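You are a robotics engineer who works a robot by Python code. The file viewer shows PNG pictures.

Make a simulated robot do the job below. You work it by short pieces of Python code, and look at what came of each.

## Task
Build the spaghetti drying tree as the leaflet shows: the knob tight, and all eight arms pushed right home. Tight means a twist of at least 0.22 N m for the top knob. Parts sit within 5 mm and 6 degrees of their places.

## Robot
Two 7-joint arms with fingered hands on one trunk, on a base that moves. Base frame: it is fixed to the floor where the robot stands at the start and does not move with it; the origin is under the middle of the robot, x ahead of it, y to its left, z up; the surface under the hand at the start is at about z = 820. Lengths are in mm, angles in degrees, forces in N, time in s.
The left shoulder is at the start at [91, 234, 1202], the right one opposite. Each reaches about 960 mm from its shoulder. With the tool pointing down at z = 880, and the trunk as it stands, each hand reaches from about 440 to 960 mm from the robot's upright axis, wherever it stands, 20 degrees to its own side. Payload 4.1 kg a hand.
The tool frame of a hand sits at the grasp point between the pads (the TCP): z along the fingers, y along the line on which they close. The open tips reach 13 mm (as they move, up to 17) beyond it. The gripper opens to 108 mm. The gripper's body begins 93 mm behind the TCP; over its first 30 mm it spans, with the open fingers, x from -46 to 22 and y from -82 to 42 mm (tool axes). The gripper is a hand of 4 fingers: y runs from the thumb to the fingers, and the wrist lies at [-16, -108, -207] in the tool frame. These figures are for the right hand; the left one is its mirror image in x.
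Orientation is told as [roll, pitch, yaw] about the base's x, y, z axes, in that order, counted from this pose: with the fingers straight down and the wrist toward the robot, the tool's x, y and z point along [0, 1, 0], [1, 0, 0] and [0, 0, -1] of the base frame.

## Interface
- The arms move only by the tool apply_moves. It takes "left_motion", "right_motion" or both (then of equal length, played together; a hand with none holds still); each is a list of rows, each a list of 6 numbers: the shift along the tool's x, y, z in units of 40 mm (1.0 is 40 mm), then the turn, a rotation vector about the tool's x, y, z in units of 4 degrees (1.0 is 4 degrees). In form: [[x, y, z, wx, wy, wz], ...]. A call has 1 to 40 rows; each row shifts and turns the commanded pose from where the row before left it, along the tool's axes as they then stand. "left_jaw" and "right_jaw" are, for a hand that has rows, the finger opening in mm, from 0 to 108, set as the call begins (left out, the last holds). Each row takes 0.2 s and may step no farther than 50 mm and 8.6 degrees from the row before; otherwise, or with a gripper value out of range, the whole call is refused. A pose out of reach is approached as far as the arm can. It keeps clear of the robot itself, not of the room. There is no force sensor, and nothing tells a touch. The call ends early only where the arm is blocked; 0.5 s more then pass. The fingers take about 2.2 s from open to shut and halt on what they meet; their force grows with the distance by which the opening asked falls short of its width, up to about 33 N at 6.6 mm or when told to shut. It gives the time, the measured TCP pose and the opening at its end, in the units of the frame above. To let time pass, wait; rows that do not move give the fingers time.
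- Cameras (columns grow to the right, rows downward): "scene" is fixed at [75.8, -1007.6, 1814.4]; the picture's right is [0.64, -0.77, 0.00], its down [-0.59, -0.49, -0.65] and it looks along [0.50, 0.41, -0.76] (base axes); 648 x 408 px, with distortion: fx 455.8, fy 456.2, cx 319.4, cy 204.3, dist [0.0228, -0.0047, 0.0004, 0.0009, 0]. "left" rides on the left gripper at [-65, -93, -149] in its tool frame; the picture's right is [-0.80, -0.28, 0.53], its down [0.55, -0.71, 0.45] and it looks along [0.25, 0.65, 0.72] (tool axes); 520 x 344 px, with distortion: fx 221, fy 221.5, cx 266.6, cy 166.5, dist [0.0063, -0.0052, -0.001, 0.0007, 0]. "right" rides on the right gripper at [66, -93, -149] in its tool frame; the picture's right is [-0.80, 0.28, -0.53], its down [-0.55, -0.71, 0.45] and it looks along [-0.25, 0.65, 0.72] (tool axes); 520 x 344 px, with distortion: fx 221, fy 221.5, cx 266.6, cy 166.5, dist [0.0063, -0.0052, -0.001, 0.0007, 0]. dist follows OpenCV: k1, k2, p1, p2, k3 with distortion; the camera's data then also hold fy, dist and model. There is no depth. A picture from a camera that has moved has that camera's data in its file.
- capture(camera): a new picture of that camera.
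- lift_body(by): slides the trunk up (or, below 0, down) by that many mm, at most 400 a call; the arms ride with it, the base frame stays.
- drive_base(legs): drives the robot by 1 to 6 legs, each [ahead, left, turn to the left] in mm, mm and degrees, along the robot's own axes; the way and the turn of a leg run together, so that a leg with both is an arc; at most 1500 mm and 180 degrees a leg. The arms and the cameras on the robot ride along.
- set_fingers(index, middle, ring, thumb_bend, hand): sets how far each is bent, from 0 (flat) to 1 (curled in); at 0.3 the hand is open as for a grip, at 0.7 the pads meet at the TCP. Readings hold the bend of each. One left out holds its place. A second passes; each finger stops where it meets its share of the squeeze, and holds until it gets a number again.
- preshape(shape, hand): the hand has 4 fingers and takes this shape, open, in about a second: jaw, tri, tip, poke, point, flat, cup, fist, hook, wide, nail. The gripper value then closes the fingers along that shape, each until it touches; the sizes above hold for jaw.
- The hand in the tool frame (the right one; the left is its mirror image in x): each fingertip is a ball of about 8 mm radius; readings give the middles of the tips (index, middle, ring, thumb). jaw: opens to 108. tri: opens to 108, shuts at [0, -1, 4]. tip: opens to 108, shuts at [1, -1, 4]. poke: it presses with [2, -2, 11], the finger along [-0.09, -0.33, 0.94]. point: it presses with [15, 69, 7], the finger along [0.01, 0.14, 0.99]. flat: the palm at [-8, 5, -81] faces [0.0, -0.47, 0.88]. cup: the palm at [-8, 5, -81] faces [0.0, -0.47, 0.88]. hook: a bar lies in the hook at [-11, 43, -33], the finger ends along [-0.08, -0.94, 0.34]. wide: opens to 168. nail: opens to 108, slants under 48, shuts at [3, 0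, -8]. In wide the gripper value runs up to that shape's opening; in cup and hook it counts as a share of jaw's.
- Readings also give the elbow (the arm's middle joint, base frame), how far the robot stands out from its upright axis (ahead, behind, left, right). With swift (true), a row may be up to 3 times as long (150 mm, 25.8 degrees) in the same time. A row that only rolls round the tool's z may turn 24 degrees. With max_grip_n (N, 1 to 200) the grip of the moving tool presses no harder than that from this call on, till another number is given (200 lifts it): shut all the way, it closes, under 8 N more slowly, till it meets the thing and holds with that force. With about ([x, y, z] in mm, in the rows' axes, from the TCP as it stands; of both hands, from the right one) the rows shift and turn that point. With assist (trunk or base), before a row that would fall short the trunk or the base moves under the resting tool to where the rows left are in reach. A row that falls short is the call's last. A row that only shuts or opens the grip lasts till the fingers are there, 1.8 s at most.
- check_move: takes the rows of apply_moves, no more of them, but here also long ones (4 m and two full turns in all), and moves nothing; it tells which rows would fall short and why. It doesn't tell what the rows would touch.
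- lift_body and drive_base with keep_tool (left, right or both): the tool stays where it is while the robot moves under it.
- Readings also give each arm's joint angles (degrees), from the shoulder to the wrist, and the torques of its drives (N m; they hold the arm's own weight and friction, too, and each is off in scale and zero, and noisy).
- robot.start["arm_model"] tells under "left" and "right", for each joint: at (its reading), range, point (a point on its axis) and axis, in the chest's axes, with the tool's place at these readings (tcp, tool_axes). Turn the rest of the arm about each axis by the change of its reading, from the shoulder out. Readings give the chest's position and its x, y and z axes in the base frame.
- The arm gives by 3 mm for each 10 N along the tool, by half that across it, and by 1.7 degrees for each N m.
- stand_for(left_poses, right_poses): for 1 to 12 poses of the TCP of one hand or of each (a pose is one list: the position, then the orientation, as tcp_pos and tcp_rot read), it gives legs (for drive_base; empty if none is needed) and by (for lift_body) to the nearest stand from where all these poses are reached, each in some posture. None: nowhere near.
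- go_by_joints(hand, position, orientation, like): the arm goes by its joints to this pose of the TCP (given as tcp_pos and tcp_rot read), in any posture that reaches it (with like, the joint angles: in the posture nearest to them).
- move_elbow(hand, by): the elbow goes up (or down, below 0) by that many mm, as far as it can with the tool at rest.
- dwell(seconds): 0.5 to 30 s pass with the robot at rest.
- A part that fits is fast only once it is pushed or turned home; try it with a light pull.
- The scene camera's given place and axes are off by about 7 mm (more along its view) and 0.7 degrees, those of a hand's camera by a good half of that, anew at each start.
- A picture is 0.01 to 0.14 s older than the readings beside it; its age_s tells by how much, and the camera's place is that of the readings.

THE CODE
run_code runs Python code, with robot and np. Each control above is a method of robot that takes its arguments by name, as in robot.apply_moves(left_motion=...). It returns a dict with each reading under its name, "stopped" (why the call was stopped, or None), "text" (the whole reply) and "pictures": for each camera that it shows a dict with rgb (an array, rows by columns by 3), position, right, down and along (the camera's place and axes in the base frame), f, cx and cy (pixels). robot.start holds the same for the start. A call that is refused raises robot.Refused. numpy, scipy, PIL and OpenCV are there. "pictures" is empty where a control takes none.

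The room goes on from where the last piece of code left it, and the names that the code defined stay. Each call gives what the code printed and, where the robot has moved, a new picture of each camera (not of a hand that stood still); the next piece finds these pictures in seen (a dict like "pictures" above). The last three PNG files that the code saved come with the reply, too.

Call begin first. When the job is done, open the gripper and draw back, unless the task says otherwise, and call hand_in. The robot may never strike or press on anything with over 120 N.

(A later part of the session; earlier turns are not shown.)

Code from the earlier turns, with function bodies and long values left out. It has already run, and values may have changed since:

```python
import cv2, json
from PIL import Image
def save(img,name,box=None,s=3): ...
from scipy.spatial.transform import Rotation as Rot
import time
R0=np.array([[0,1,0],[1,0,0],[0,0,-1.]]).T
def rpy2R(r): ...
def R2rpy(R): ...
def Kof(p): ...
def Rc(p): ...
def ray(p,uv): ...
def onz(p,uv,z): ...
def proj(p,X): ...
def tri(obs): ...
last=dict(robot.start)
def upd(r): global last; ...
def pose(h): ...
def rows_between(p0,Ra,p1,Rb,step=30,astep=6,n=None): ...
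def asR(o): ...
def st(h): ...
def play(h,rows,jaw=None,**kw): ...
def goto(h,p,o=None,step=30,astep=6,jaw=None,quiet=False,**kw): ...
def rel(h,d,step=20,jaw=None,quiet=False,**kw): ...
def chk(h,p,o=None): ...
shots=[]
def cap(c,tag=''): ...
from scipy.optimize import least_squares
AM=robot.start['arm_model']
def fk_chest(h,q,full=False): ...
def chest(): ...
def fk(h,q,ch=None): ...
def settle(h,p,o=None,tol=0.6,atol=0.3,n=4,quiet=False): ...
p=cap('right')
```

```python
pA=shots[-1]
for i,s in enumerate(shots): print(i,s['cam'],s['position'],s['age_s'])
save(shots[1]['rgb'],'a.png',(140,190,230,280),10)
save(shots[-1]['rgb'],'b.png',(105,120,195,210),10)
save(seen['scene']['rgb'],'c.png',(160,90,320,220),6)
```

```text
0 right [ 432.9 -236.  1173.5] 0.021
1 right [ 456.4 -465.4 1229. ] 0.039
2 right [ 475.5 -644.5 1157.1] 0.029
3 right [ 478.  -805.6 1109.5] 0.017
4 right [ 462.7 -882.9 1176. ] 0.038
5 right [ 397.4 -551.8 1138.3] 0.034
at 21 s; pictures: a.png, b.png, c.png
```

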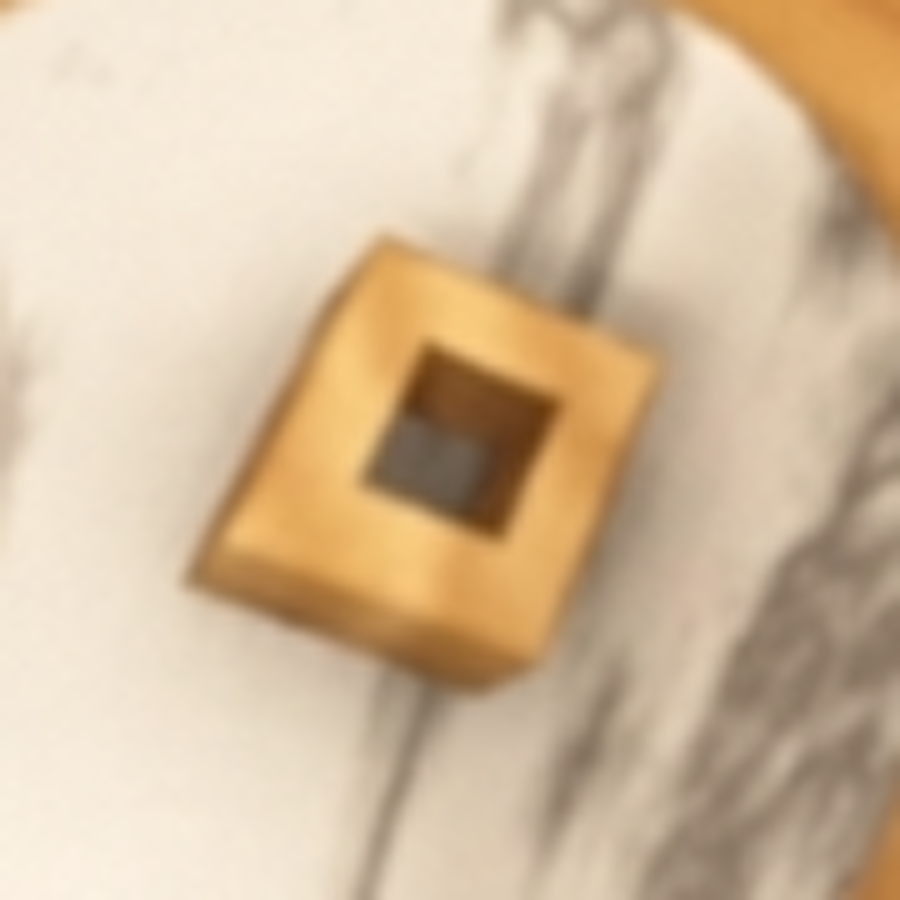

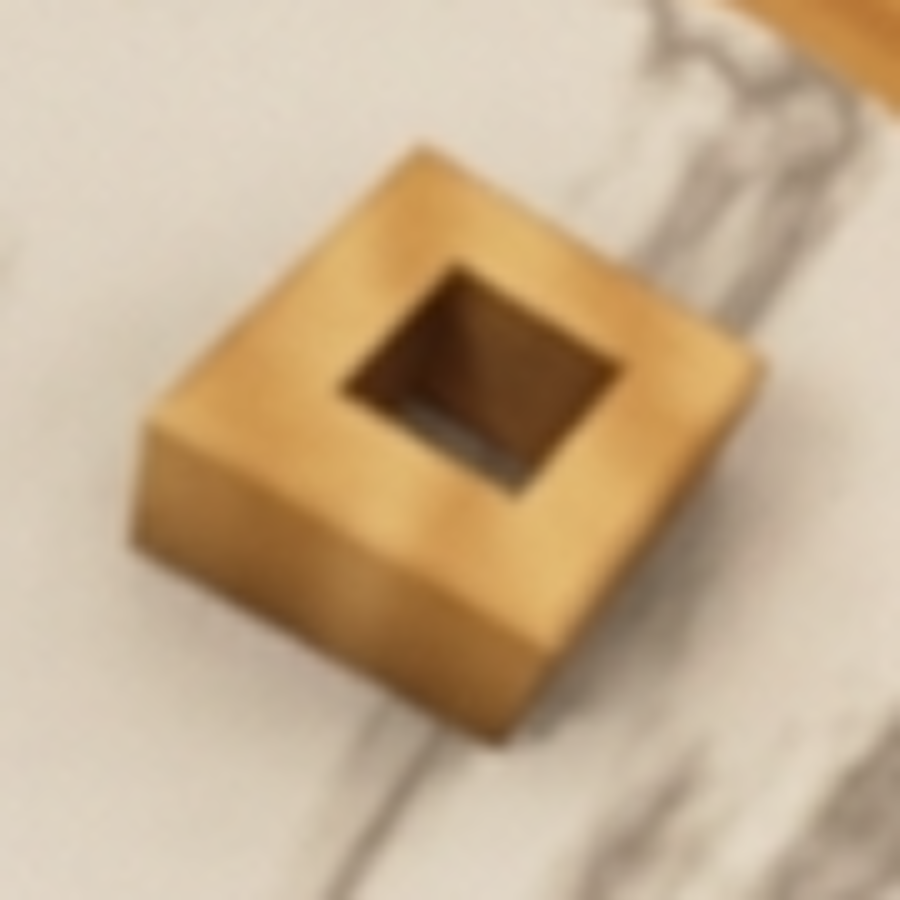

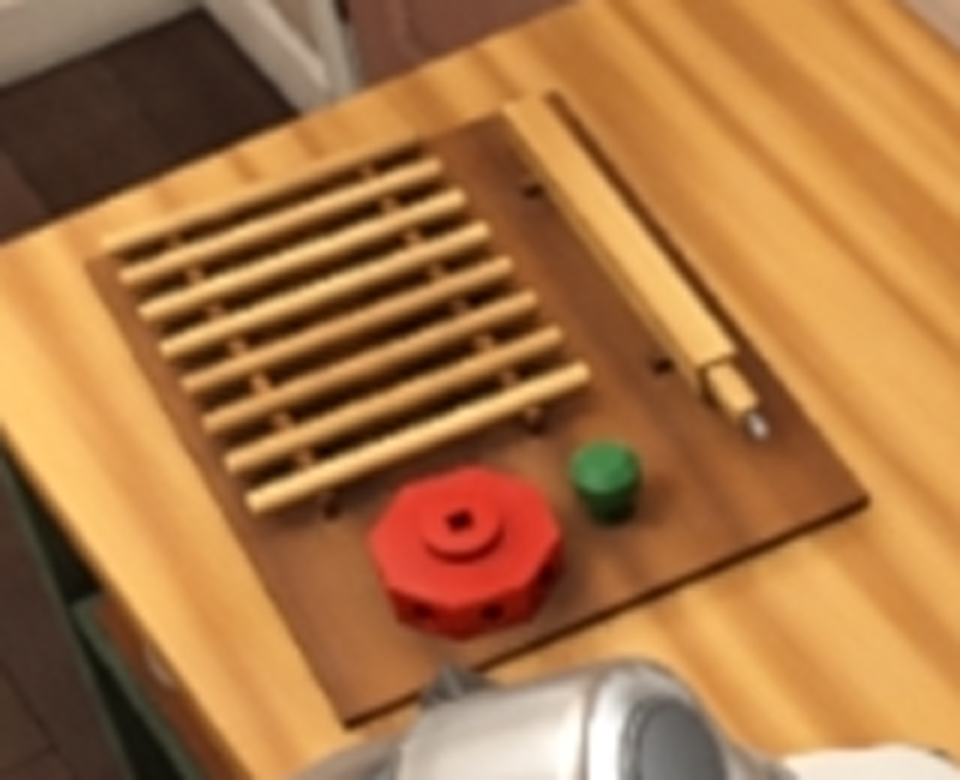

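```python
def px(box,s,X,Y): return (box[0]+(X+.5)/s-.5,box[1]+(Y+.5)/s-.5)
a=[(428,340),(563,400),(503,545),(360,482)];b=[(457,260),(627,368),(517,499),(337,390)]
Xs=[]
for u,v in zip(a,b):
    X,e=tri([(shots[1],px((140,190),10,*u)),(shots[5],px((105,120),10,*v))]);print(X,e);Xs.append(X)
Xs=np.array(Xs);print(Xs.mean(0))
for i in range(4):
    d=Xs[(i+1)%4]-Xs[i];print(np.linalg.norm(d),np.degrees(np.arctan2(d[1],d[0])))
for uv in [(1,303/1),(200,344)]: pass
print('table edge',onz(shots[0],(0,245),820),onz(shots[0],(370,344),820))
print('tray',[onz(shots[0],uv,824) for uv in[(156,248),(234,129),(0,173)]])
```

```text
[ 559.34 -533.96  884.48] [0.3, 0.3]
[ 553.79 -555.74  883.37] [0.36, 0.36]
[ 531.37 -550.05  884.59] [0.31, 0.31]
[ 537.89 -528.53  883.71] [0.25, 0.25]
[ 545.6  -542.07  884.04]
22.4964776665916 -104.29488879852545
23.16210906239116 165.77339128170937
22.498849659927412 73.15408884588228
22.142682078376666 -14.199741310303484
table edge [ 487.1  -124.07  820.  ] [ 366.35 -687.74  820.  ]
tray [array([ 499.42, -274.64,  824.  ]), array([ 759.04, -372.06,  824.  ]), array([563.04, -91.15, 824.  ])]
at 21 s; pictures: none, as the robot has not moved
```

```python
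def Rz(a): return Rot.from_euler('z',a,degrees=True).as_matrix()
def Rx(a): return Rot.from_euler('x',a,degrees=True).as_matrix()
def Ry(a): return Rot.from_euler('y',a,degrees=True).as_matrix()
_A={h:(np.array(AM[h]['axis'])/np.linalg.norm(AM[h]['axis'],axis=1)[:,None],np.array(AM[h]['point']),np.radians(AM[h]['at']),np.array(AM[h]['tcp']),np.array(AM[h]['tool_axes']).T,np.array(AM[h]['range'])) for h in AM}
def skew(a): return np.array([[0,-a[2],a[1]],[a[2],0,-a[0]],[-a[1],a[0],0]])
_K={h:[(skew(a),skew(a)@skew(a)) for a in _A[h][0]] for h in AM}
def fkq(h,q):
    ax,pt,at,tcp,TA,rg=_A[h];R=np.eye(3);t=np.zeros(3);pts=np.zeros((7,3));axs=np.zeros((7,3));d=np.radians(q)-at
    for i in range(7):
        pts[i]=R@pt[i]+t;axs[i]=R@ax[i]
        Ri=np.eye(3)+np.sin(d[i])*_K[h][i][0]+(1-np.cos(d[i]))*_K[h][i][1]
        t=pts[i]-R@Ri@pt[i];R=R@Ri
    return R@tcp+t,R@TA,pts,axs
def logR(M):
    return cv2.Rodrigues(M)[0][:,0]
def ik(h,p,R,q0,it=60,null=True):
    rg=_A[h][5];q=np.array(q0,float);mid=rg.mean(1);half=(rg[:,1]-rg[:,0])/2
    for k in range(it):
        pp,RR,pts,axs=fkq(h,q)
        e=np.r_[p-pp,200*logR(R@RR.T)]
        J=np.vstack([np.cross(axs,pp-pts).T,200*axs.T])
        Ji=J.T@np.linalg.inv(J@J.T+25*np.eye(6))
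        dq=np.degrees(Ji@e)
        if null and k<it-8:
            m1=q-rg[:,0];m2=rg[:,1]-q
            g=(np.exp(-m1/15)-np.exp(-m2/15))*25
            dq+=(np.eye(7)-Ji@J)@g
        dq*=min(1,20/(np.abs(dq).max()+1e-9))
        q=np.clip(q+dq,rg[:,0],rg[:,1])
    pp,RR,pts,axs=fkq(h,q);err=np.linalg.norm(np.r_[p-pp,200*logR(R@RR.T)])
    return q,err,np.minimum(q-rg[:,0],rg[:,1]-q).min(),pts
seeds=[[30,50,-30,80,60,-40,0],[30,70,-50,90,100,-50,-40],[40,40,-20,80,-60,40,100],[30,60,-40,90,20,-40,90],[30,50,-30,80,-20,40,-60]]
def bestik(h,p,R,sd=None):
    best=None
    for s in (sd or seeds):
        q,err,m,pts=ik(h,p,R,s,40)
        sc=m if err<1 else -err
        if best is None or sc>best[0]: best=(sc,q,pts)
    return best
TH=-14.5
def Rt(psi): return Rz(psi)@R0
def plan_poses():
    T=np.array([664,-388,0.]);ps=[]
    ps.append(('left','arm0',[650,0,838],Rt(-96)));ps.append(('left','arm7',[690,190,838],Rt(-96)))
    ps.append(('left','post',[831,24,845],Rt(-6)))
    ps.append(('left','postin',T+[0,0,980],Rx(-90)@Rt(0)))
    ps.append(('left','hub',[652,-87,838],Rt(-45)))
    for psi in(30,-45,-120): ps.append(('left','knob%d'%psi,T+[0,0,1140],Rt(psi)))
    for phi,psi in[(90,0),(-90,0),(0,-90),(180,-90),(45,-45),(-135,-45),(135,45),(-45,45),(135,-135),(-45,-135)]:
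        ps.append(('left','in%d/%d'%(phi,psi),T+Rz(phi)@[130,0,1100],Rt(psi)))
    ps.append(('right','hold',T+[0,0,1010],Rx(90)@Rt(0)))
    return ps
t0=time.time()
print([n for _,n,_,_ in plan_poses()])
for u0,v0,hd,lift in[(50,-250,0,100),(100,-250,0,100),(50,-330,0,100),(100,-330,0,100),(100,-330,0,200),(50,-180,-15,100)]:
    out=[]
    for h,n,p,R in plan_poses():
        C=Rz(hd);b=bestik(h,C.T@(np.array(p,float)-[u0,v0,1186+lift]),C.T@R);out.append(int(b[0]))
    print((u0,v0,hd,lift),out)
print(time.time()-t0)
```

```text
['arm0', 'arm7', 'post', 'postin', 'hub', 'knob30', 'knob-45', 'knob-120', 'in90/0', 'in-90/0', 'in0/-90', 'in180/-90', 'in45/-45', 'in-135/-45', 'in135/45', 'in-45/45', 'in135/-135', 'in-45/-135', 'hold']
(50, -250, 0, 100) [52, 33, 67, 38, 37, 33, 41, 39, 26, 24, 30, 27, 51, 37, 32, -25, 40, -76, 43]
(100, -250, 0, 100) [51, 47, 58, 37, 29, 33, 31, 44, 17, 26, 42, 19, 40, 30, 32, 10, 42, -36, 39]
(50, -330, 0, 100) [47, -17, 67, 46, 38, 34, 32, 40, 20, 36, 45, 19, 45, 26, 32, 23, 43, -39, 44]
(100, -330, 0, 100) [51, 30, 61, 44, 30, 34, 23, 41, 10, 35, 52, 11, 34, 19, 32, 27, 43, -1, 37]
(100, -330, 0, 200) [53, -18, 64, 46, 45, 35, 25, 45, 16, 32, 50, 14, 38, 24, 33, 23, 42, -8, 46]
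(50, -180, -15, 100) [56, 50, 56, 35, 29, 30, 35, 45, 20, 33, 51, 23, 42, 36, 29, -12, 42, -51, 55]
13.076913356781006
at 21 s; pictures: none, as the robot has not moved
```

```python
r=upd(robot.lift_body(by=100)); print(r['robot x, y, heading'],r['chest position'])
r=upd(robot.drive_base(legs=[[0,-289,0],[0,0,-14.5]])); print(r['text'])
```

```text
[0.6, 0.5, 0.0] [4.4, -3.0, 1284.6]
time_s: 26.3
left_tcp_pos: [650.7, -413.5, 1239.9]
left_tcp_rot: [0.1, 0.1, -14.3]
left_grip_width: 107.4
left_shape: jaw
left_bend: [0.3, 0.3, 0.3, 0.3]
left_fingertips: [[-9.6, 61.5, 3.9], [10.3, 60.9, 4.4], [28.1, 61.9, 0.3], [6.6, -61.3, 1.8]]
left_joint angles: [75.4, 30.9, -42.3, 109.0, 48.9, -111.9, 70.9]
left_joint torques: [20.96, 5.62, 6.91, -0.32, -1.39, 0.31, 0.35]
left_elbow: [528.2, -87.3, 1248.8]
right_tcp_pos: [299.8, -1024.0, 1088.8]
right_tcp_rot: [-0.2, 0.1, -29.1]
right_grip_width: 107.7
right_shape: jaw
right_bend: [0.3, 0.3, 0.3, 0.3]
right_fingertips: [[8.4, 61.6, 3.8], [-10.6, 62.2, 4.9], [-28.1, 61.7, 0.2], [-6.7, -61.6, 2.0]]
right_joint angles: [53.5, 119.9, -82.3, 119.6, 67.7, -27.1, 50.8]
right_joint torques: [7.61, 13.93, 10.25, -2.93, -0.89, 0.5, 0.1]
right_elbow: [-98.3, -870.0, 1440.5]
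trunk travel left (down, up): [-792.0, 148.0]
robot x, y, heading: [1.2, -286.9, -14.1]
stands out: [742.0, 289.0, 393.0, 696.0]
chest position: [3.8, -292.4, 1284.2]
chest axes: [[0.9699, -0.2436, -0.0033], [0.2436, 0.9699, 0.0018], [0.0027, -0.0026, 1.0]]
at 26 s; pictures: scene, right, left
```

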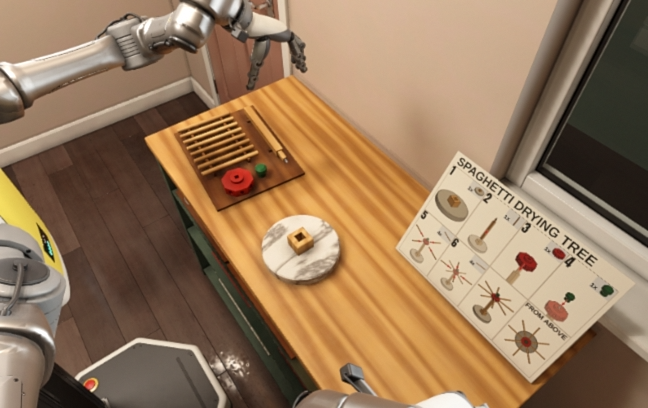

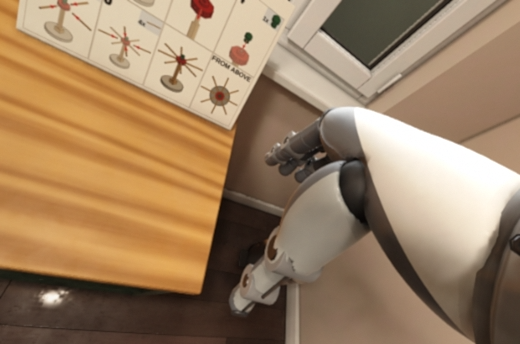

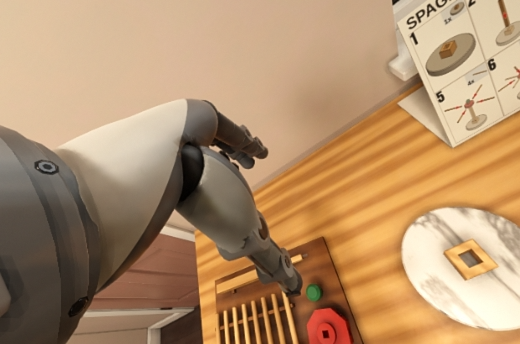

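```python
cmd={h:pose(h) for h in('left','right')}
def Rang(Ra,Rb): return np.degrees(np.linalg.norm(Rot.from_matrix(Ra.T@Rb).as_rotvec()))
def err(h):
    p,R=pose(h);return p-cmd[h][0],np.degrees(Rot.from_matrix(R@cmd[h][1].T).as_rotvec())
def st(h):
    e,a=err(h)
    print(h,'pos',last[h+'_tcp_pos'],'rot',last[h+'_tcp_rot'],'err',np.round(e,1),np.round(a,1),'w',last[h+'_grip_width'],'q',np.round(last[h+'_joint angles']).astype(int),'t',last['time_s'])
def path(h,wps,step=30,astep=6,jaw=None,quiet=False,tail=1,**kw):
    p0,Ra=cmd[h];rows=[]
    for p,o in wps:
        p=np.array(p,float);Rb=Ra if o is None else asR(o)
        rows+=rows_between(p0,Ra,p,Rb,step,astep);p0,Ra=p,Rb
    rows+=[[0.]*6]*tail
    r=play(h,rows,jaw,**kw)
    if r.get('stopped'):
        print(r['text'][:600]);cmd[h]=pose(h)
    else: cmd[h]=(p0,Ra)
    if not quiet: st(h)
    return r
def goto(h,p,o=None,**kw): return path(h,[(p,o)],**kw)
def rel(h,d,**kw): return goto(h,cmd[h][0]+np.array(d,float),None,**kw)
def toch(p,R):
    c,C=chest();return C.T@(np.array(p,float)-c),C.T@R
def solve(h,p,o,sd=None):
    b=bestik(h,*toch(p,asR(o)),sd);c,C=chest();return b[0],b[1],b[2]@C.T+c
def gj(h,p,o,like=None):
    R=asR(o)
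    if like is None: like=solve(h,p,R)[1]
    r=upd(robot.go_by_joints(hand=h,position=[float(x) for x in p],orientation=[float(x) for x in R2rpy(R)],like=[float(x) for x in like]))
    cmd[h]=(np.array(p,float),R) if not r.get('stopped') else pose(h)
    st(h);return r
for p,o in[([620,-60,1050],[0,0,-15]),([620,-60,1050],[0,0,-60]),([680,-100,1000],[0,0,-110]),([600,-400,1000],[0,0,-15])]:
    for s in seeds:
        m,q,pts=solve('left',p,o,[s]);print(p,o,int(m),np.round(q),pts[3].round(),pts[5].round())
```

```text
[620, -60, 1050] [0, 0, -15] 10 [ 20.  78. -25. 134.  48. -71.  57.] [ 314.  254. 1211.] [ 520.  -16. 1257.]
[620, -60, 1050] [0, 0, -15] 10 [ 28.  86. -39. 134.  48. -62.  64.] [ 318.  260. 1272.] [ 520.  -16. 1257.]
[620, -60, 1050] [0, 0, -15] 0 [  23.   23.   31.  120. -152.  114.  170.] [339.  29. 979.] [ 520.  -16. 1257.]
[620, -60, 1050] [0, 0, -15] 9 [ 33.  89. -46. 134.  47. -59.  67.] [ 320.  259. 1293.] [ 520.  -16. 1257.]
[620, -60, 1050] [0, 0, -15] 10 [ 16.  69. -16. 133.  47. -80.  50.] [ 313.  237. 1156.] [ 520.  -16. 1257.]
[620, -60, 1050] [0, 0, -60] 21 [ 21.  81. -20. 122.  88. -57.  -5.] [ 314.  259. 1239.] [ 580.   42. 1257.]
[620, -60, 1050] [0, 0, -60] 21 [ 32.  90. -37. 123.  92. -46.  -5.] [ 318.  260. 1300.] [ 580.   42. 1257.]
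[620, -60, 1050] [0, 0, -60] 27 [ 39.  90. -49. 101. -68.  45. 145.] [ 329.  254. 1305.] [ 580.   42. 1257.]
[620, -60, 1050] [0, 0, -60] 20 [ 57.  95. -68. 124.  95. -36.  -6.] [ 325.  250. 1357.] [ 580.   42. 1257.]
[620, -60, 1050] [0, 0, -60] 20 [ 41.  93. -48. 123.  93. -42.  -5.] [ 321.  257. 1325.] [ 580.   42. 1257.]
[680, -100, 1000] [0, 0, -110] 37 [ 52.  67. -47.  89. 116. -78. -70.] [ 434.  163. 1236.] [ 732.   -4. 1207.]
[680, -100, 1000] [0, 0, -110] 38 [ 54.  68. -51.  89. 117. -76. -70.] [ 435.  163. 1246.] [ 732.   -4. 1207.]
[680, -100, 1000] [0, 0, -110] 36 [ 55.  66. -61.  67. -56.  78.  87.] [ 440.  154. 1234.] [ 732.   -4. 1207.]
[680, -100, 1000] [0, 0, -110] 46 [  75.   71. -101.   71.  -31.   65.   75.] [ 454.  145. 1319.] [ 732.   -4. 1207.]
[680, -100, 1000] [0, 0, -110] 46 [  75.   71. -101.   71.  -31.   65.   75.] [ 454.  144. 1319.] [ 732.   -4. 1207.]
[600, -400, 1000] [0, 0, -15] 24 [ 63.  38. -72. 119.  33. -90.  89.] [ 503.  -16. 1176.] [ 500. -356. 1207.]
[600, -400, 1000] [0, 0, -15] 24 [ 69.  41. -79. 119.  36. -86.  95.] [ 514.  -15. 1214.] [ 500. -356. 1207.]
[600, -400, 1000] [0, 0, -15] -141 [  29.   -4.   -5.  117. -164.  105.  172.] [ 321. -172.  963.] [ 467. -327. 1224.]
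[600, -400, 1000] [0, 0, -15] 24 [ 73.  42. -84. 119.  37. -83.  98.] [ 519.  -17. 1238.] [ 500. -356. 1207.]
[600, -400, 1000] [0, 0, -15] 8 [  36.    7.  -35.  111.    2. -107.   45.] [ 372. -132.  988.] [ 500. -356. 1207.]
at 26 s; pictures: none, as the robot has not moved
```

```python
def montage(ps,name,cols=3,s=1):
    ims=[cv2.resize(p['rgb'] if isinstance(p,dict) else p,None,fx=s,fy=s,interpolation=cv2.INTER_CUBIC) for p in ps]
    H=max(i.shape[0] for i in ims);W=max(i.shape[1] for i in ims)
    ims=[np.pad(i,((0,H-i.shape[0]),(0,W-i.shape[1]),(0,0))) for i in ims]
    while len(ims)%cols: ims.append(np.zeros_like(ims[0]))
    Image.fromarray(np.vstack([np.hstack(ims[i:i+cols]) for i in range(0,len(ims),cols)])).save(name)
gj('left',[620,-330,1020],[0,0,-30])
calL=[cap('left','cal')]
for p,o in[([600,-420,975],[0,0,-15]),([660,-450,975],[0,0,-60]),([700,-520,985],[0,0,-100]),([760,-300,1000],[0,0,-100]),([760,-150,960],[0,0,-70]),([700,-100,960],[0,0,-30]),([690,-20,1000],[0,0,-5]),([740,-80,1000],[-25,0,-40])]:
    goto('left',p,o,tail=2);calL.append(cap('left','cal'))
montage(calL,'a.png')
```

```text
left pos [618.7, -330.4, 1021.2] rot [-0.1, -0.1, -29.9] err [-1.3 -0.4  1.2] [-0.1 -0.   0.1] w 107.4 q [ 42  37 -43 123  32 -92  52] t 28.5
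left pos [599.1, -418.5, 976.7] rot [0.0, 0.2, -15.1] err [-0.9  1.5  1.7] [ 0.1  0.2 -0.1] w 107.4 q [  44   22  -53  112   16 -100   68] t 30.1
left pos [660.5, -449.0, 976.0] rot [0.0, 0.1, -59.9] err [0.5 1.  1. ] [0.1 0.1 0.1] w 107.4 q [ 53  30 -51  99  48 -69  22] t 32.2
left pos [701.8, -518.5, 984.4] rot [0.0, 0.0, -99.9] err [ 1.8  1.5 -0.6] [0.  0.  0.1] w 107.4 q [ 69  18 -50  63  85 -69 -39] t 34.3
left pos [761.8, -300.2, 998.1] rot [0.0, 0.0, -99.8] err [ 1.8 -0.2 -1.9] [0.  0.  0.2] w 107.4 q [ 62  39 -43  70  95 -77 -52] t 36.5
left pos [760.2, -148.5, 959.6] rot [-0.2, 0.1, -69.8] err [ 0.2  1.5 -0.4] [0.  0.2 0.2] w 107.8 q [ 44  56 -38  88  86 -63 -28] t 38.3
left pos [698.3, -101.1, 959.2] rot [-0.1, -0.1, -30.0] err [-1.7 -1.1 -0.8] [-0.1 -0.  -0. ] w 107.8 q [ 27  64 -35 114  49 -60  33] t 40.8
left pos [688.9, -19.7, 1001.2] rot [-0.3, 0.1, -4.7] err [-1.1  0.3  1.2] [-0.3  0.1  0.3] w 107.8 q [ 20  70 -26 119  42 -71  56] t 42.4
left pos [739.4, -78.9, 1000.1] rot [-25.1, -0.2, -40.0] err [-0.6  1.1  0.1] [-0.2 -0.1 -0. ] w 107.8 q [ 35  62 -23  88  95 -65  -2] t 44.6
at 45 s; pictures: scene, left, a.png
```

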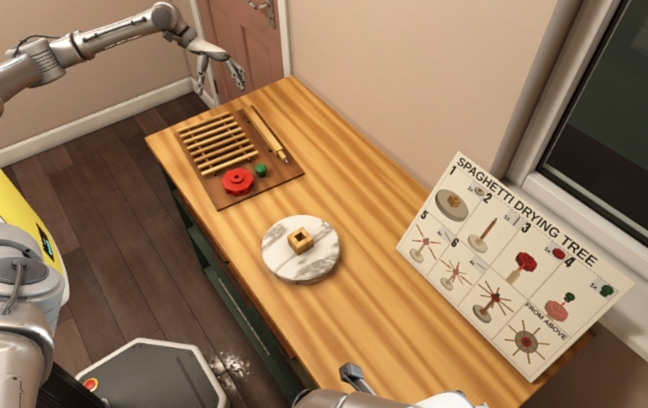

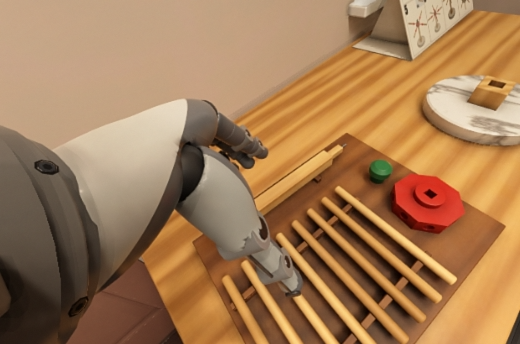

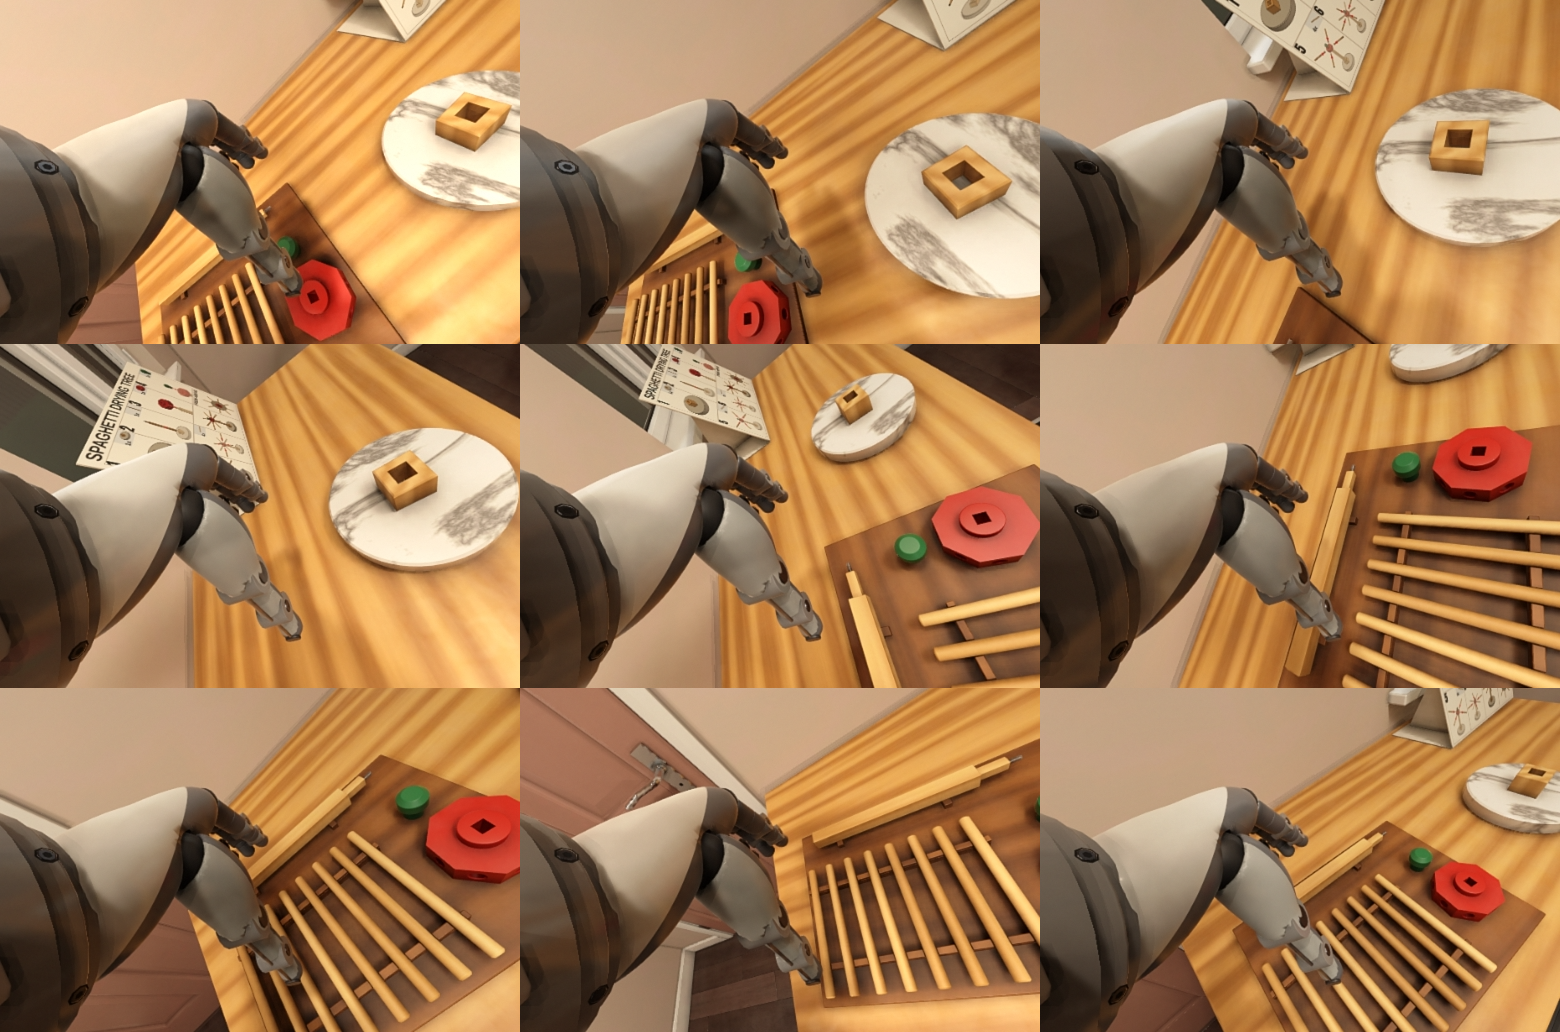

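```python
goto('left',[720,60,1080],[0,0,-40])
print(solve('right',[470,-720,1020],[0,0,-15]))
gj('right',[470,-720,1020],[0,0,-15])
calR=[cap('right','cal')]
for p,o in[([500,-650,975],[0,0,-10]),([570,-660,975],[0,0,30]),([640,-620,985],[0,0,65]),([620,-400,1000],[0,0,45]),([590,-370,980],[0,0,0]),([560,-560,1020],[25,0,10])]:
    goto('right',p,o,tail=2);calR.append(cap('right','cal'))
montage(calR,'a.png')
```

```text
left pos [718.7, 60.6, 1080.2] rot [0.1, 0.0, -39.8] err [-1.3  0.6  0.2] [ 0.1 -0.1  0.2] w 107.8 q [ 24  82 -17 102  88 -60  -4] t 46.6
(np.float64(11.253990364825711), array([ 22.48,  54.11, -24.13, 132.75,  34.98, -90.94,  53.29]), array([[  28.31, -465.12, 1283.63],
       [  18.64, -538.13, 1285.39],
       [  30.54, -634.94, 1224.89],
       [  89.81, -857.57, 1084.37],
       [ 183.09, -805.83, 1112.03],
       [ 361.23, -707.63, 1227.06],
       [ 393.22, -716.22, 1183.05]]))
right pos [470.1, -719.3, 1020.0] rot [-0.2, 0.2, -15.2] err [0.1 0.7 0. ] [-0.1  0.2 -0.2] w 107.7 q [ 22  54 -24 133  35 -91  54] t 49.8
right pos [500.9, -649.1, 975.4] rot [0.2, 0.1, -9.9] err [0.9 0.9 0.4] [0.2 0.1 0.1] w 107.7 q [ 26  45 -35 129  26 -90  53] t 50.9
right pos [568.8, -658.0, 975.5] rot [0.2, 0.1, 29.9] err [-1.2  2.   0.5] [ 0.1  0.2 -0.1] w 107.7 q [ 36  51 -35 112  60 -67   8] t 52.9
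right pos [638.2, -620.1, 985.0] rot [0.1, 0.2, 65.0] err [-1.8 -0.1  0. ] [-0.1  0.2 -0. ] w 107.7 q [ 53  42 -39  87  87 -74 -37] t 54.8
right pos [620.6, -402.5, 1000.3] rot [0.2, -0.1, 45.2] err [ 0.6 -2.5  0.3] [0.2 0.1 0.2] w 107.7 q [ 53  27 -49 105  53 -73  14] t 57.0
right pos [590.3, -370.8, 979.5] rot [-0.2, -0.1, 0.0] err [ 0.3 -0.8 -0.5] [-0.2 -0.1 -0. ] w 107.7 q [ 47  14 -55 109  17 -97  60] t 59.2
right pos [559.5, -557.8, 1022.8] rot [25.0, -0.1, 9.9] err [-0.5  2.2  2.8] [ 0.  -0.1 -0.1] w 107.7 q [ 32  39 -24 119  58 -77  38] t 61.3
at 61 s; pictures: scene, right, left, a.png
```

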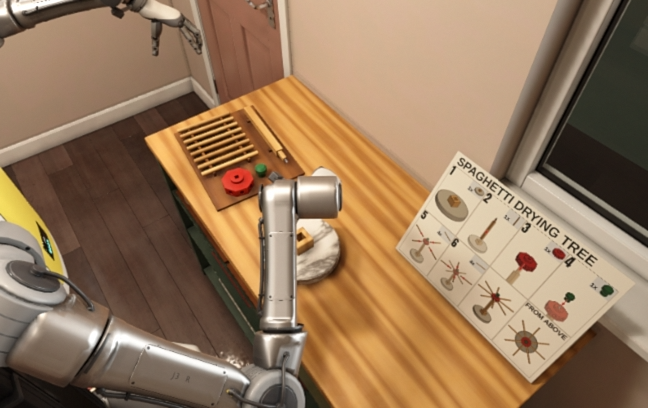

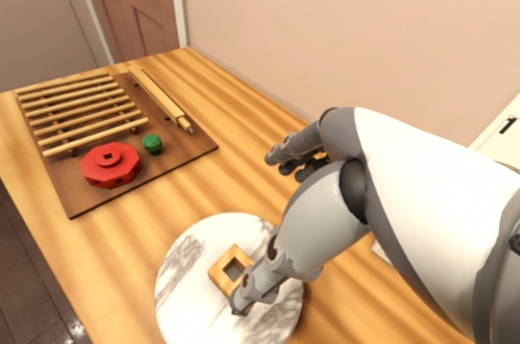

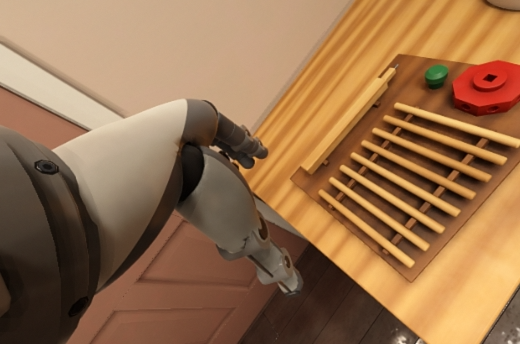

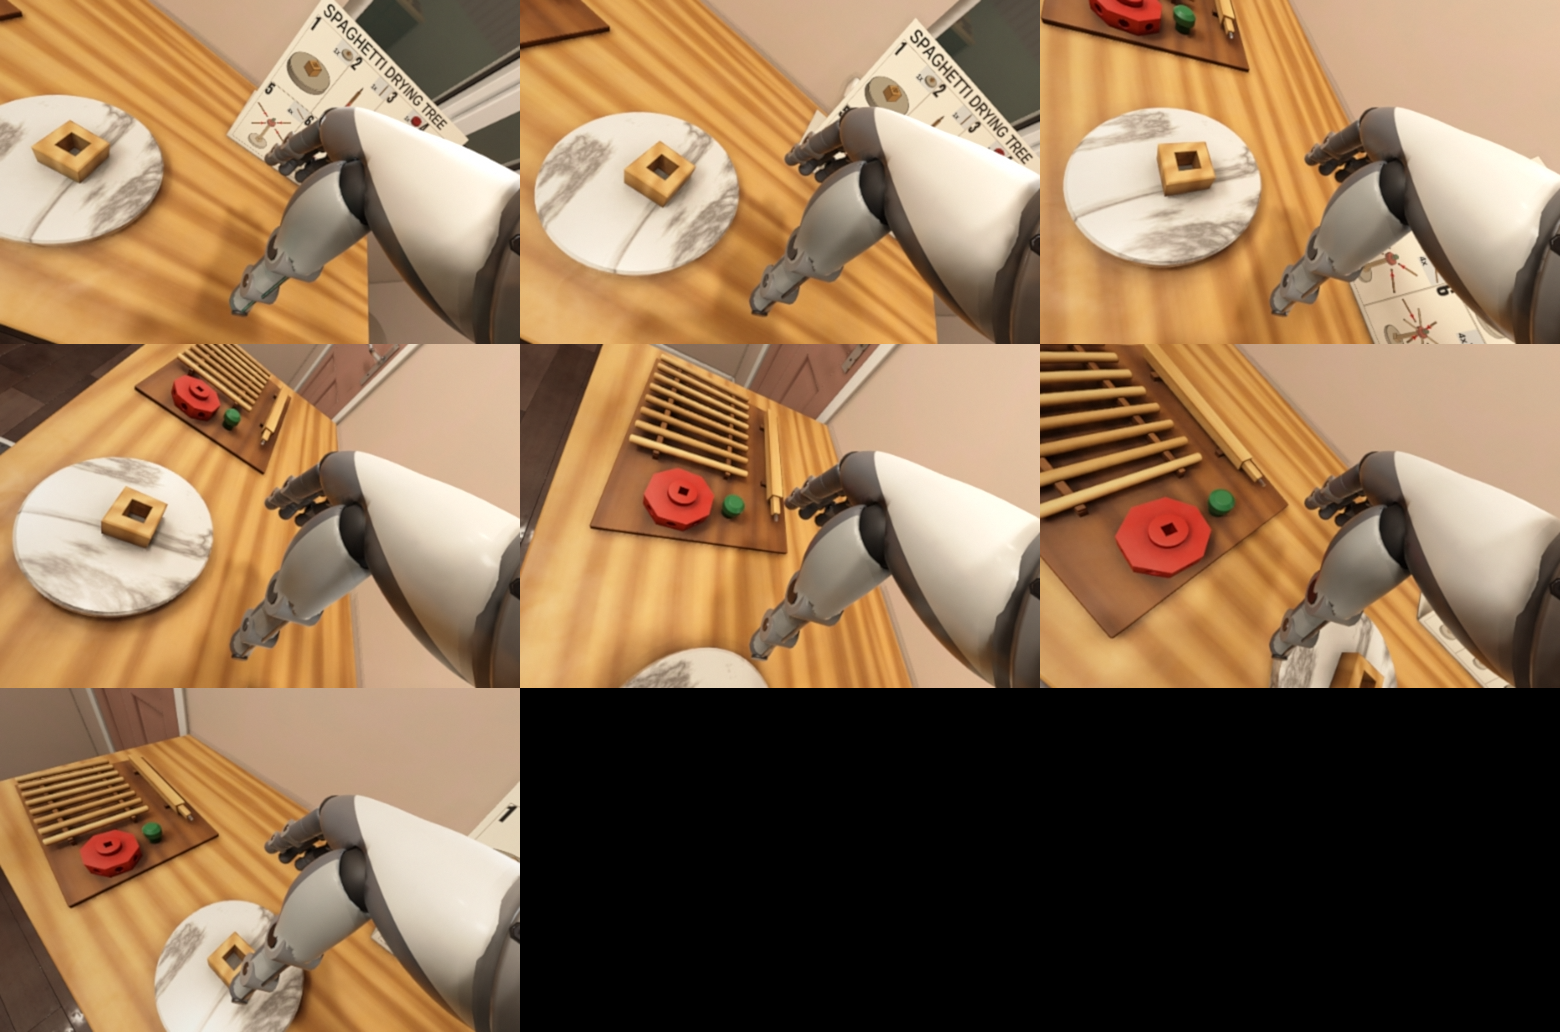

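```python
from scipy.ndimage import map_coordinates, gaussian_filter
HE={'left':np.zeros(6),'right':np.zeros(6),'scene':np.zeros(6)}   # cam-frame shift(mm), rot(deg)
def campose(p,he=None,dv=None):
    he=HE[p['cam']] if he is None else he
    if '_R' not in p: p['_R']=Rc(p)
    R=p['_R'];o=np.array(p['position'],float)+R@he[:3];R=R@cv2.Rodrigues(np.radians(he[3:6]))[0]
    if dv is not None:
        D=cv2.Rodrigues(np.radians(dv[3:6]))[0];c=p['tcp'][0] if 'tcp' in p else o
        o=c+D@(o-c)+dv[:3];R=D@R
    return o,R
def projc(p,o,R,X):
    Xc=(np.atleast_2d(X)-o)@R;x=Xc[:,0]/Xc[:,2];y=Xc[:,1]/Xc[:,2];k1,k2,p1,p2,k3=p['dist'];r2=x*x+y*y
    f=1+k1*r2+k2*r2*r2;xd=x*f+2*p1*x*y+p2*(r2+2*x*x);yd=y*f+p1*(r2+2*y*y)+2*p2*x*y
    uv=np.c_[p['f']*xd+p['cx'],p['fy']*yd+p['cy']];uv[(Xc[:,2]<5)|(r2>4)]=-1e3;return uv
def proj(p,X): return projc(p,*campose(p,None,p.get('dv')),np.array(X,float))
def ray(p,uv):
    n=cv2.undistortPoints(np.array([[uv]],float),Kof(p),np.array(p['dist'],float))[0,0];o,R=campose(p,None,p.get('dv'))
    d=R@np.array([n[0],n[1],1.]); return o,d/np.linalg.norm(d)
obs=[(calL[0],0,(468,113)),(calL[0],1,(313,297)),(calL[0],2,(289,183)),(calL[1],0,(440,175)),(calL[1],1,(227,319)),(calL[2],0,(419,138)),(calL[2],2,(259,287)),(calL[3],0,(402,128)),(calL[4],0,(332,55)),(calL[4],1,(461,174)),(calL[4],2,(305,202)),(calL[5],1,(438,107)),(calL[5],2,(307,109)),(calL[6],1,(483,138)),(calL[6],2,(380,67)),(calL[8],1,(430,194)),(calL[8],2,(348,133)),
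(calR[0],0,(69,145)),(calR[1],0,(139,166)),(calR[2],0,(147,161)),(calR[3],0,(136,166)),(calR[3],1,(199,45)),(calR[4],1,(163,147)),(calR[4],2,(266,207)),(calR[5],1,(129,185)),(calR[5],2,(247,161)),(calR[6],1,(108,156)),(calR[6],2,(218,147)),(calR[1],2,(88,28)),(calR[2],2,(208,69))]
def f(x):
    r=[(projc(p,*campose(p,x[9:15] if p['cam']=='left' else x[15:21]),x[3*i:3*i+3])[0]-np.array(uv)+.5) for p,i,uv in obs]
    return np.r_[np.ravel(r),x[9:12]/4,x[12:15]/.5,x[15:18]/4,x[18:21]/.5]
s=least_squares(f,np.r_[545,-542,880,610,-247,850,760,-370,824,np.zeros(12)]);print(s.x.reshape(-1,3),np.std(s.fun));print(s.fun[:-12].reshape(-1,2).T.round(1))
HE['left']=s.x[9:15];HE['right']=s.x[15:21]
```

```text
[[ 545.2  -544.36  885.16]
 [ 601.05 -259.06  864.76]
 [ 757.97 -376.4   828.44]
 [  -0.9     9.35   -5.74]
 [   0.32    0.      0.45]
 [   2.95   -1.54    2.35]
 [  -0.52    0.28    0.2 ]] 0.9816757899972413
[[ 0.9 -0.7 -1.5  0.6  0.4 -1.5 -0.2  2.3 -1.4  0.2  0.1 -0.3  0.7 -1.2  1.7 -0.1 -0.3  1.3  2.9 -1.8  0.5 -0.9 -0.5  0.4 -2.1 -0.1 -0.2  0.1  0.7 -0.6]
 [-0.3 -1.3  0.1  0.4  0.   1.8  1.   1.  -1.1 -0.1  0.7 -0.2  0.  -1.  -0.2 -0.6  0.2  0.1 -0.1 -0.5 -1.2 -0.5  0.1  1.6  0.7 -0.2  1.  -1.  -0.6  0.9]]
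at 61 s; pictures: none, as the robot has not moved
```

```python
MASK={'left':np.array([(0,120),(55,143),(130,106),(190,93),(217,98),(272,143),(274,164),(254,177),(266,215),(308,280),(302,303),(260,290),(243,264),(213,258),(175,219),(133,272),(68,344),(0,344)],np.int32),
'right':np.array([(520,170),(355,101),(323,104),(260,153),(262,172),(291,187),(262,240),(225,295),(228,322),(252,323),(287,288),(323,282),(370,239),(418,307),(467,344),(520,344)],np.int32)}
def getmask(p):
    if 'mask' in p: return p['mask']
    m=np.ones(p['rgb'].shape[:2],np.uint8)
    if p['cam'] in MASK: cv2.fillPoly(m,[MASK[p['cam']]],0)
    return m
def seg(a,b,n=8,m=0.15):
    a=np.array(a,float);b=np.array(b,float);t=np.linspace(m,1-m,n)[:,None];return a+(b-a)*t,np.tile((b-a)/np.linalg.norm(b-a),(n,1))
def ngon(c,yaw,ap,N,n=5,m=0.2):
    out=[];c=np.array(c,float)
    for i in range(N):
        a=np.radians(yaw+360/N*i);nr=np.array([np.cos(a),np.sin(a),0]);t=np.array([-nr[1],nr[0],0]);hl=ap*np.tan(np.pi/N)
        out.append(seg(c+ap*nr-hl*t,c+ap*nr+hl*t,n,m))
    return out
def circ(c,r,n=40,a0=0,a1=360):
    a=np.radians(np.linspace(a0,a1,n,endpoint=False));return np.array(c,float)+r*np.c_[np.cos(a),np.sin(a),0*a],np.c_[-np.sin(a),np.cos(a),0*a]
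def cat(L): return np.vstack([a for a,b in L]),np.vstack([b for a,b in L])
def findedges(p,o,R,X,T,w,thr=6):
    if '_f' not in p: p['_f']=gaussian_filter(p['rgb'].astype(float),(0.5,0.5,0))
    im=p['_f'];uv=projc(p,o,R,X);t=projc(p,o,R,X+T*.5)-uv;t/=np.linalg.norm(t,axis=1)[:,None]+1e-9;nr=np.c_[-t[:,1],t[:,0]]
    H,W=im.shape[:2];ok=(uv[:,0]>w+2)&(uv[:,0]<W-w-3)&(uv[:,1]>w+2)&(uv[:,1]<H-w-3)
    m=getmask(p);ok[ok]&=m[uv[ok,1].astype(int),uv[ok,0].astype(int)]>0
    ss=np.arange(-w-.5,w+.51,.25);prof=0
    for k in(-1,0,1):
        G=uv[:,None,:]+ss[None,:,None]*nr[:,None,:]+k*t[:,None,:]*.8
        prof=prof+np.stack([map_coordinates(im[...,c],[G[...,1],G[...,0]],order=1,mode='nearest') for c in range(3)],-1)/3
    g=np.linalg.norm(prof[:,4:]-prof[:,:-4],axis=2);s2=ss[2:-2];g=gaussian_filter(g,(0,1.2))
    i=g.argmax(1);ok&=(i>0)&(i<len(s2)-1)&(g.max(1)>thr);i=np.clip(i,1,len(s2)-2);k=np.arange(len(i))
    a,b,c=g[k,i-1],g[k,i],g[k,i+1];d=s2[i]+.25*np.clip(.5*(a-c)/(a-2*b+c-1e-9),-1,1)
    return ok,uv+d[:,None]*nr,nr
def fit(views,model,x0,ws=(3,2,1.5),prior=None,he=(),dvs=(0.5,0.12),usedv=False,sig=0.3,verbose=True,thr=6):
    x0=np.array(x0,float);n=len(x0);nh=6*len(he);x=np.r_[x0,np.ravel([HE[h] for h in he]),np.zeros(6*len(views) if usedv else 0)]
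    def cp(x,j):
        p=views[j];hh=x[n+6*he.index(p['cam']):][:6] if p['cam'] in he else None
        return campose(p,hh,x[n+nh+6*j:][:6] if usedv else p.get('dv'))
    for w in ws:
        E=[findedges(p,*cp(x,j),*model(x[:n],p),w,thr) for j,p in enumerate(views)]
        def res(x):
            r=[]
            for j,p in enumerate(views):
                ok,e,nr=E[j];uv=projc(p,*cp(x,j),model(x[:n],p)[0][ok]);r.append(((uv-e[ok])*nr[ok]).sum(1)/sig)
            return r
        def f(x):
            r=np.concatenate(res(x));r=np.sign(r)*np.sqrt(np.log1p(r*r/2)*2)
            ex=[(x[:n]-x0)/(np.array(prior) if prior is not None else 100)]
            if he: ex.append(x[n:n+nh]/np.tile([4,4,4,.5,.5,.5],len(he)))
            if usedv: ex.append(x[n+nh:]/np.tile([dvs[0]]*3+[dvs[1]]*3,len(views)))
            return np.concatenate([r]+ex)
        s=least_squares(f,x,max_nfev=15,x_scale='jac');x=s.x
    rr=res(x);sd=np.sqrt(np.diag(np.linalg.pinv(s.jac.T@s.jac)))
    if verbose: print('x',x[:n],'\nsd',sd[:n],'\nn',[len(r) for r in rr],'med px',[round(float(np.median(np.abs(r))*sig),2) if len(r) else None for r in rr])
    return x,sd
def overlay(p,X,box=None,s=4,pad=25,col=(0,255,255),dv=None):
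    uv=proj(p,X) if dv is None else projc(p,*campose(p,None,dv),X);H,W=p['rgb'].shape[:2]
    if box is None:
        g=uv[(uv[:,0]>0)&(uv[:,0]<W)&(uv[:,1]>0)&(uv[:,1]<H)]
        if len(g)==0: g=np.array([[W/2,H/2]])
        box=(max(0,int(g[:,0].min())-pad),max(0,int(g[:,1].min())-pad),min(W,int(g[:,0].max())+pad),min(H,int(g[:,1].max())+pad))
    im=cv2.resize(p['rgb'][box[1]:box[3],box[0]:box[2]],None,fx=s,fy=s,interpolation=cv2.INTER_CUBIC)
    for u in uv:
        q=((u-box[:2]+.5)*s-.5)*16
        if np.abs(q).max()<1e6: cv2.circle(im,(int(q[0]),int(q[1])),18,col,-1,cv2.LINE_AA,4)
    return im
def mcal(x,p):
    bx,by,byaw,zs,a,b,zm,Rm,hx,hy,hyaw,zt,ap,zb,hh=x[:15]
    return cat(ngon([bx,by,zs],byaw,a,4)+ngon([bx,by,zs],byaw,b,4,7)+[circ([bx,by,zm],Rm,60)]+ngon([hx,hy,zt],hyaw,ap,8)+ngon([hx,hy,zb],hyaw,hh,4,3,.3))
p=calL[4];c=onz(p,(461,174),865);print(c,[onz(p,uv,855) for uv in[(411,172),(427,146),(472,142),(424,205),(467,223),(507,214)]])
print([onz(p,uv,865) for uv in [(452,171),(465,167),(471,177),(457,181)]])
print([onz(calL[3],uv,852) for uv in[(330,155),(420,84),(517,150),(420,222)]])
montage([overlay(p,mcal([545.2,-544.4,-14.5,885,11.25,25,852,100,601,-259,-20,855,43,865,6.5],p)[0],s=3) for p in(calL[3],calL[4],calR[3],calR[5])],'a.png',2)
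```

```text
[ 601.54 -258.35  865.  ] [array([ 626.96, -296.54,  855.  ]), array([ 589.66, -308.85,  855.  ]), array([ 560.17, -279.56,  855.  ]), array([ 648.55, -259.22,  855.  ]), array([ 636.23, -222.59,  855.  ]), array([ 607.14, -209.56,  855.  ])]
[array([ 603.81, -266.09,  865.  ]), array([ 593.  , -261.26,  865.  ]), array([ 598.83, -250.39,  865.  ]), array([ 610.01, -255.46,  865.  ])]
[array([ 619.61, -608.11,  852.  ]), array([ 466.  , -598.06,  852.  ]), array([ 493.72, -464.5 ,  852.  ]), array([ 608.29, -466.72,  852.  ])]
at 61 s; pictures: none, as the robot has not moved
```

```python
views=calL[:7]+[calL[8]]+calR
x0=[545.2,-544.4,-14.5,885,11.25,25,852,99,601.3,-259,-22,855,46.5,865,6]
x,sd=fit(views,mcal,x0,ws=(4,3,2,1.5),he=('left','right'),usedv=True)
print(x[15:27].reshape(-1,3),sd[15:27]);print(x[27:].reshape(-1,6))
xc=x
old=dict(HE);HE['left']=x[15:21];HE['right']=x[21:27]
montage([overlay(views[j],mcal(x,p)[0],s=2,dv=x[27+6*j:][:6]) for j in(3,4,11,13)],'a.png',2)
```

```text
x [ 545.48 -546.45  -14.75  884.55   11.13   23.78  846.27   99.83  600.49 -259.75  -27.85  854.93   42.22  865.      6.04] 
sd [0.31 0.32 0.16 0.95 0.03 0.04 0.94 0.11 0.34 0.34 0.17 0.93 0.05 0.93 0.04] 
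n [132, 124, 92, 100, 149, 68, 39, 132, 87, 101, 116, 155, 66, 82, 115] med px [0.16, 0.14, 0.27, 0.2, 0.12, 0.08, 0.08, 0.13, 0.2, 0.17, 0.14, 0.14, 0.14, 0.07, 0.11]
[[-3.24  5.48 -4.69]
 [-0.34  0.41  0.4 ]
 [ 0.82 -1.44  3.47]
 [-0.35  0.31 -0.26]] [0.63 0.6  0.81 0.06 0.06 0.07 0.6  0.6  0.8  0.07 0.06 0.07]
[[ 1.04 -0.6  -0.81 -0.02 -0.13  0.1 ]
 [-0.38  0.06 -0.6  -0.04 -0.    0.08]
 [ 0.38  0.45 -0.03  0.06 -0.08 -0.02]
 [-0.12  0.76  0.14  0.1   0.   -0.12]
 [ 0.33 -0.17  0.57  0.06 -0.05  0.01]
 [-0.35  0.39  0.21 -0.05  0.07 -0.01]
 [-0.37  0.01  0.17 -0.05  0.07 -0.05]
 [ 0.56 -0.45  0.44 -0.01 -0.04 -0.01]
 [-0.26 -0.2  -0.13 -0.04 -0.02  0.01]
 [ 1.11 -0.9   0.79 -0.05 -0.05 -0.17]
 [-0.95 -0.59 -0.43 -0.04 -0.05 -0.02]
 [-0.24  1.17  0.18 -0.02  0.07  0.04]
 [-0.22 -0.21  0.62 -0.03  0.06  0.02]
 [-0.53  0.4  -1.    0.15  0.09  0.07]
 [ 0.01 -0.11 -0.11 -0.11 -0.11  0.01]]
at 61 s; pictures: a.png
```

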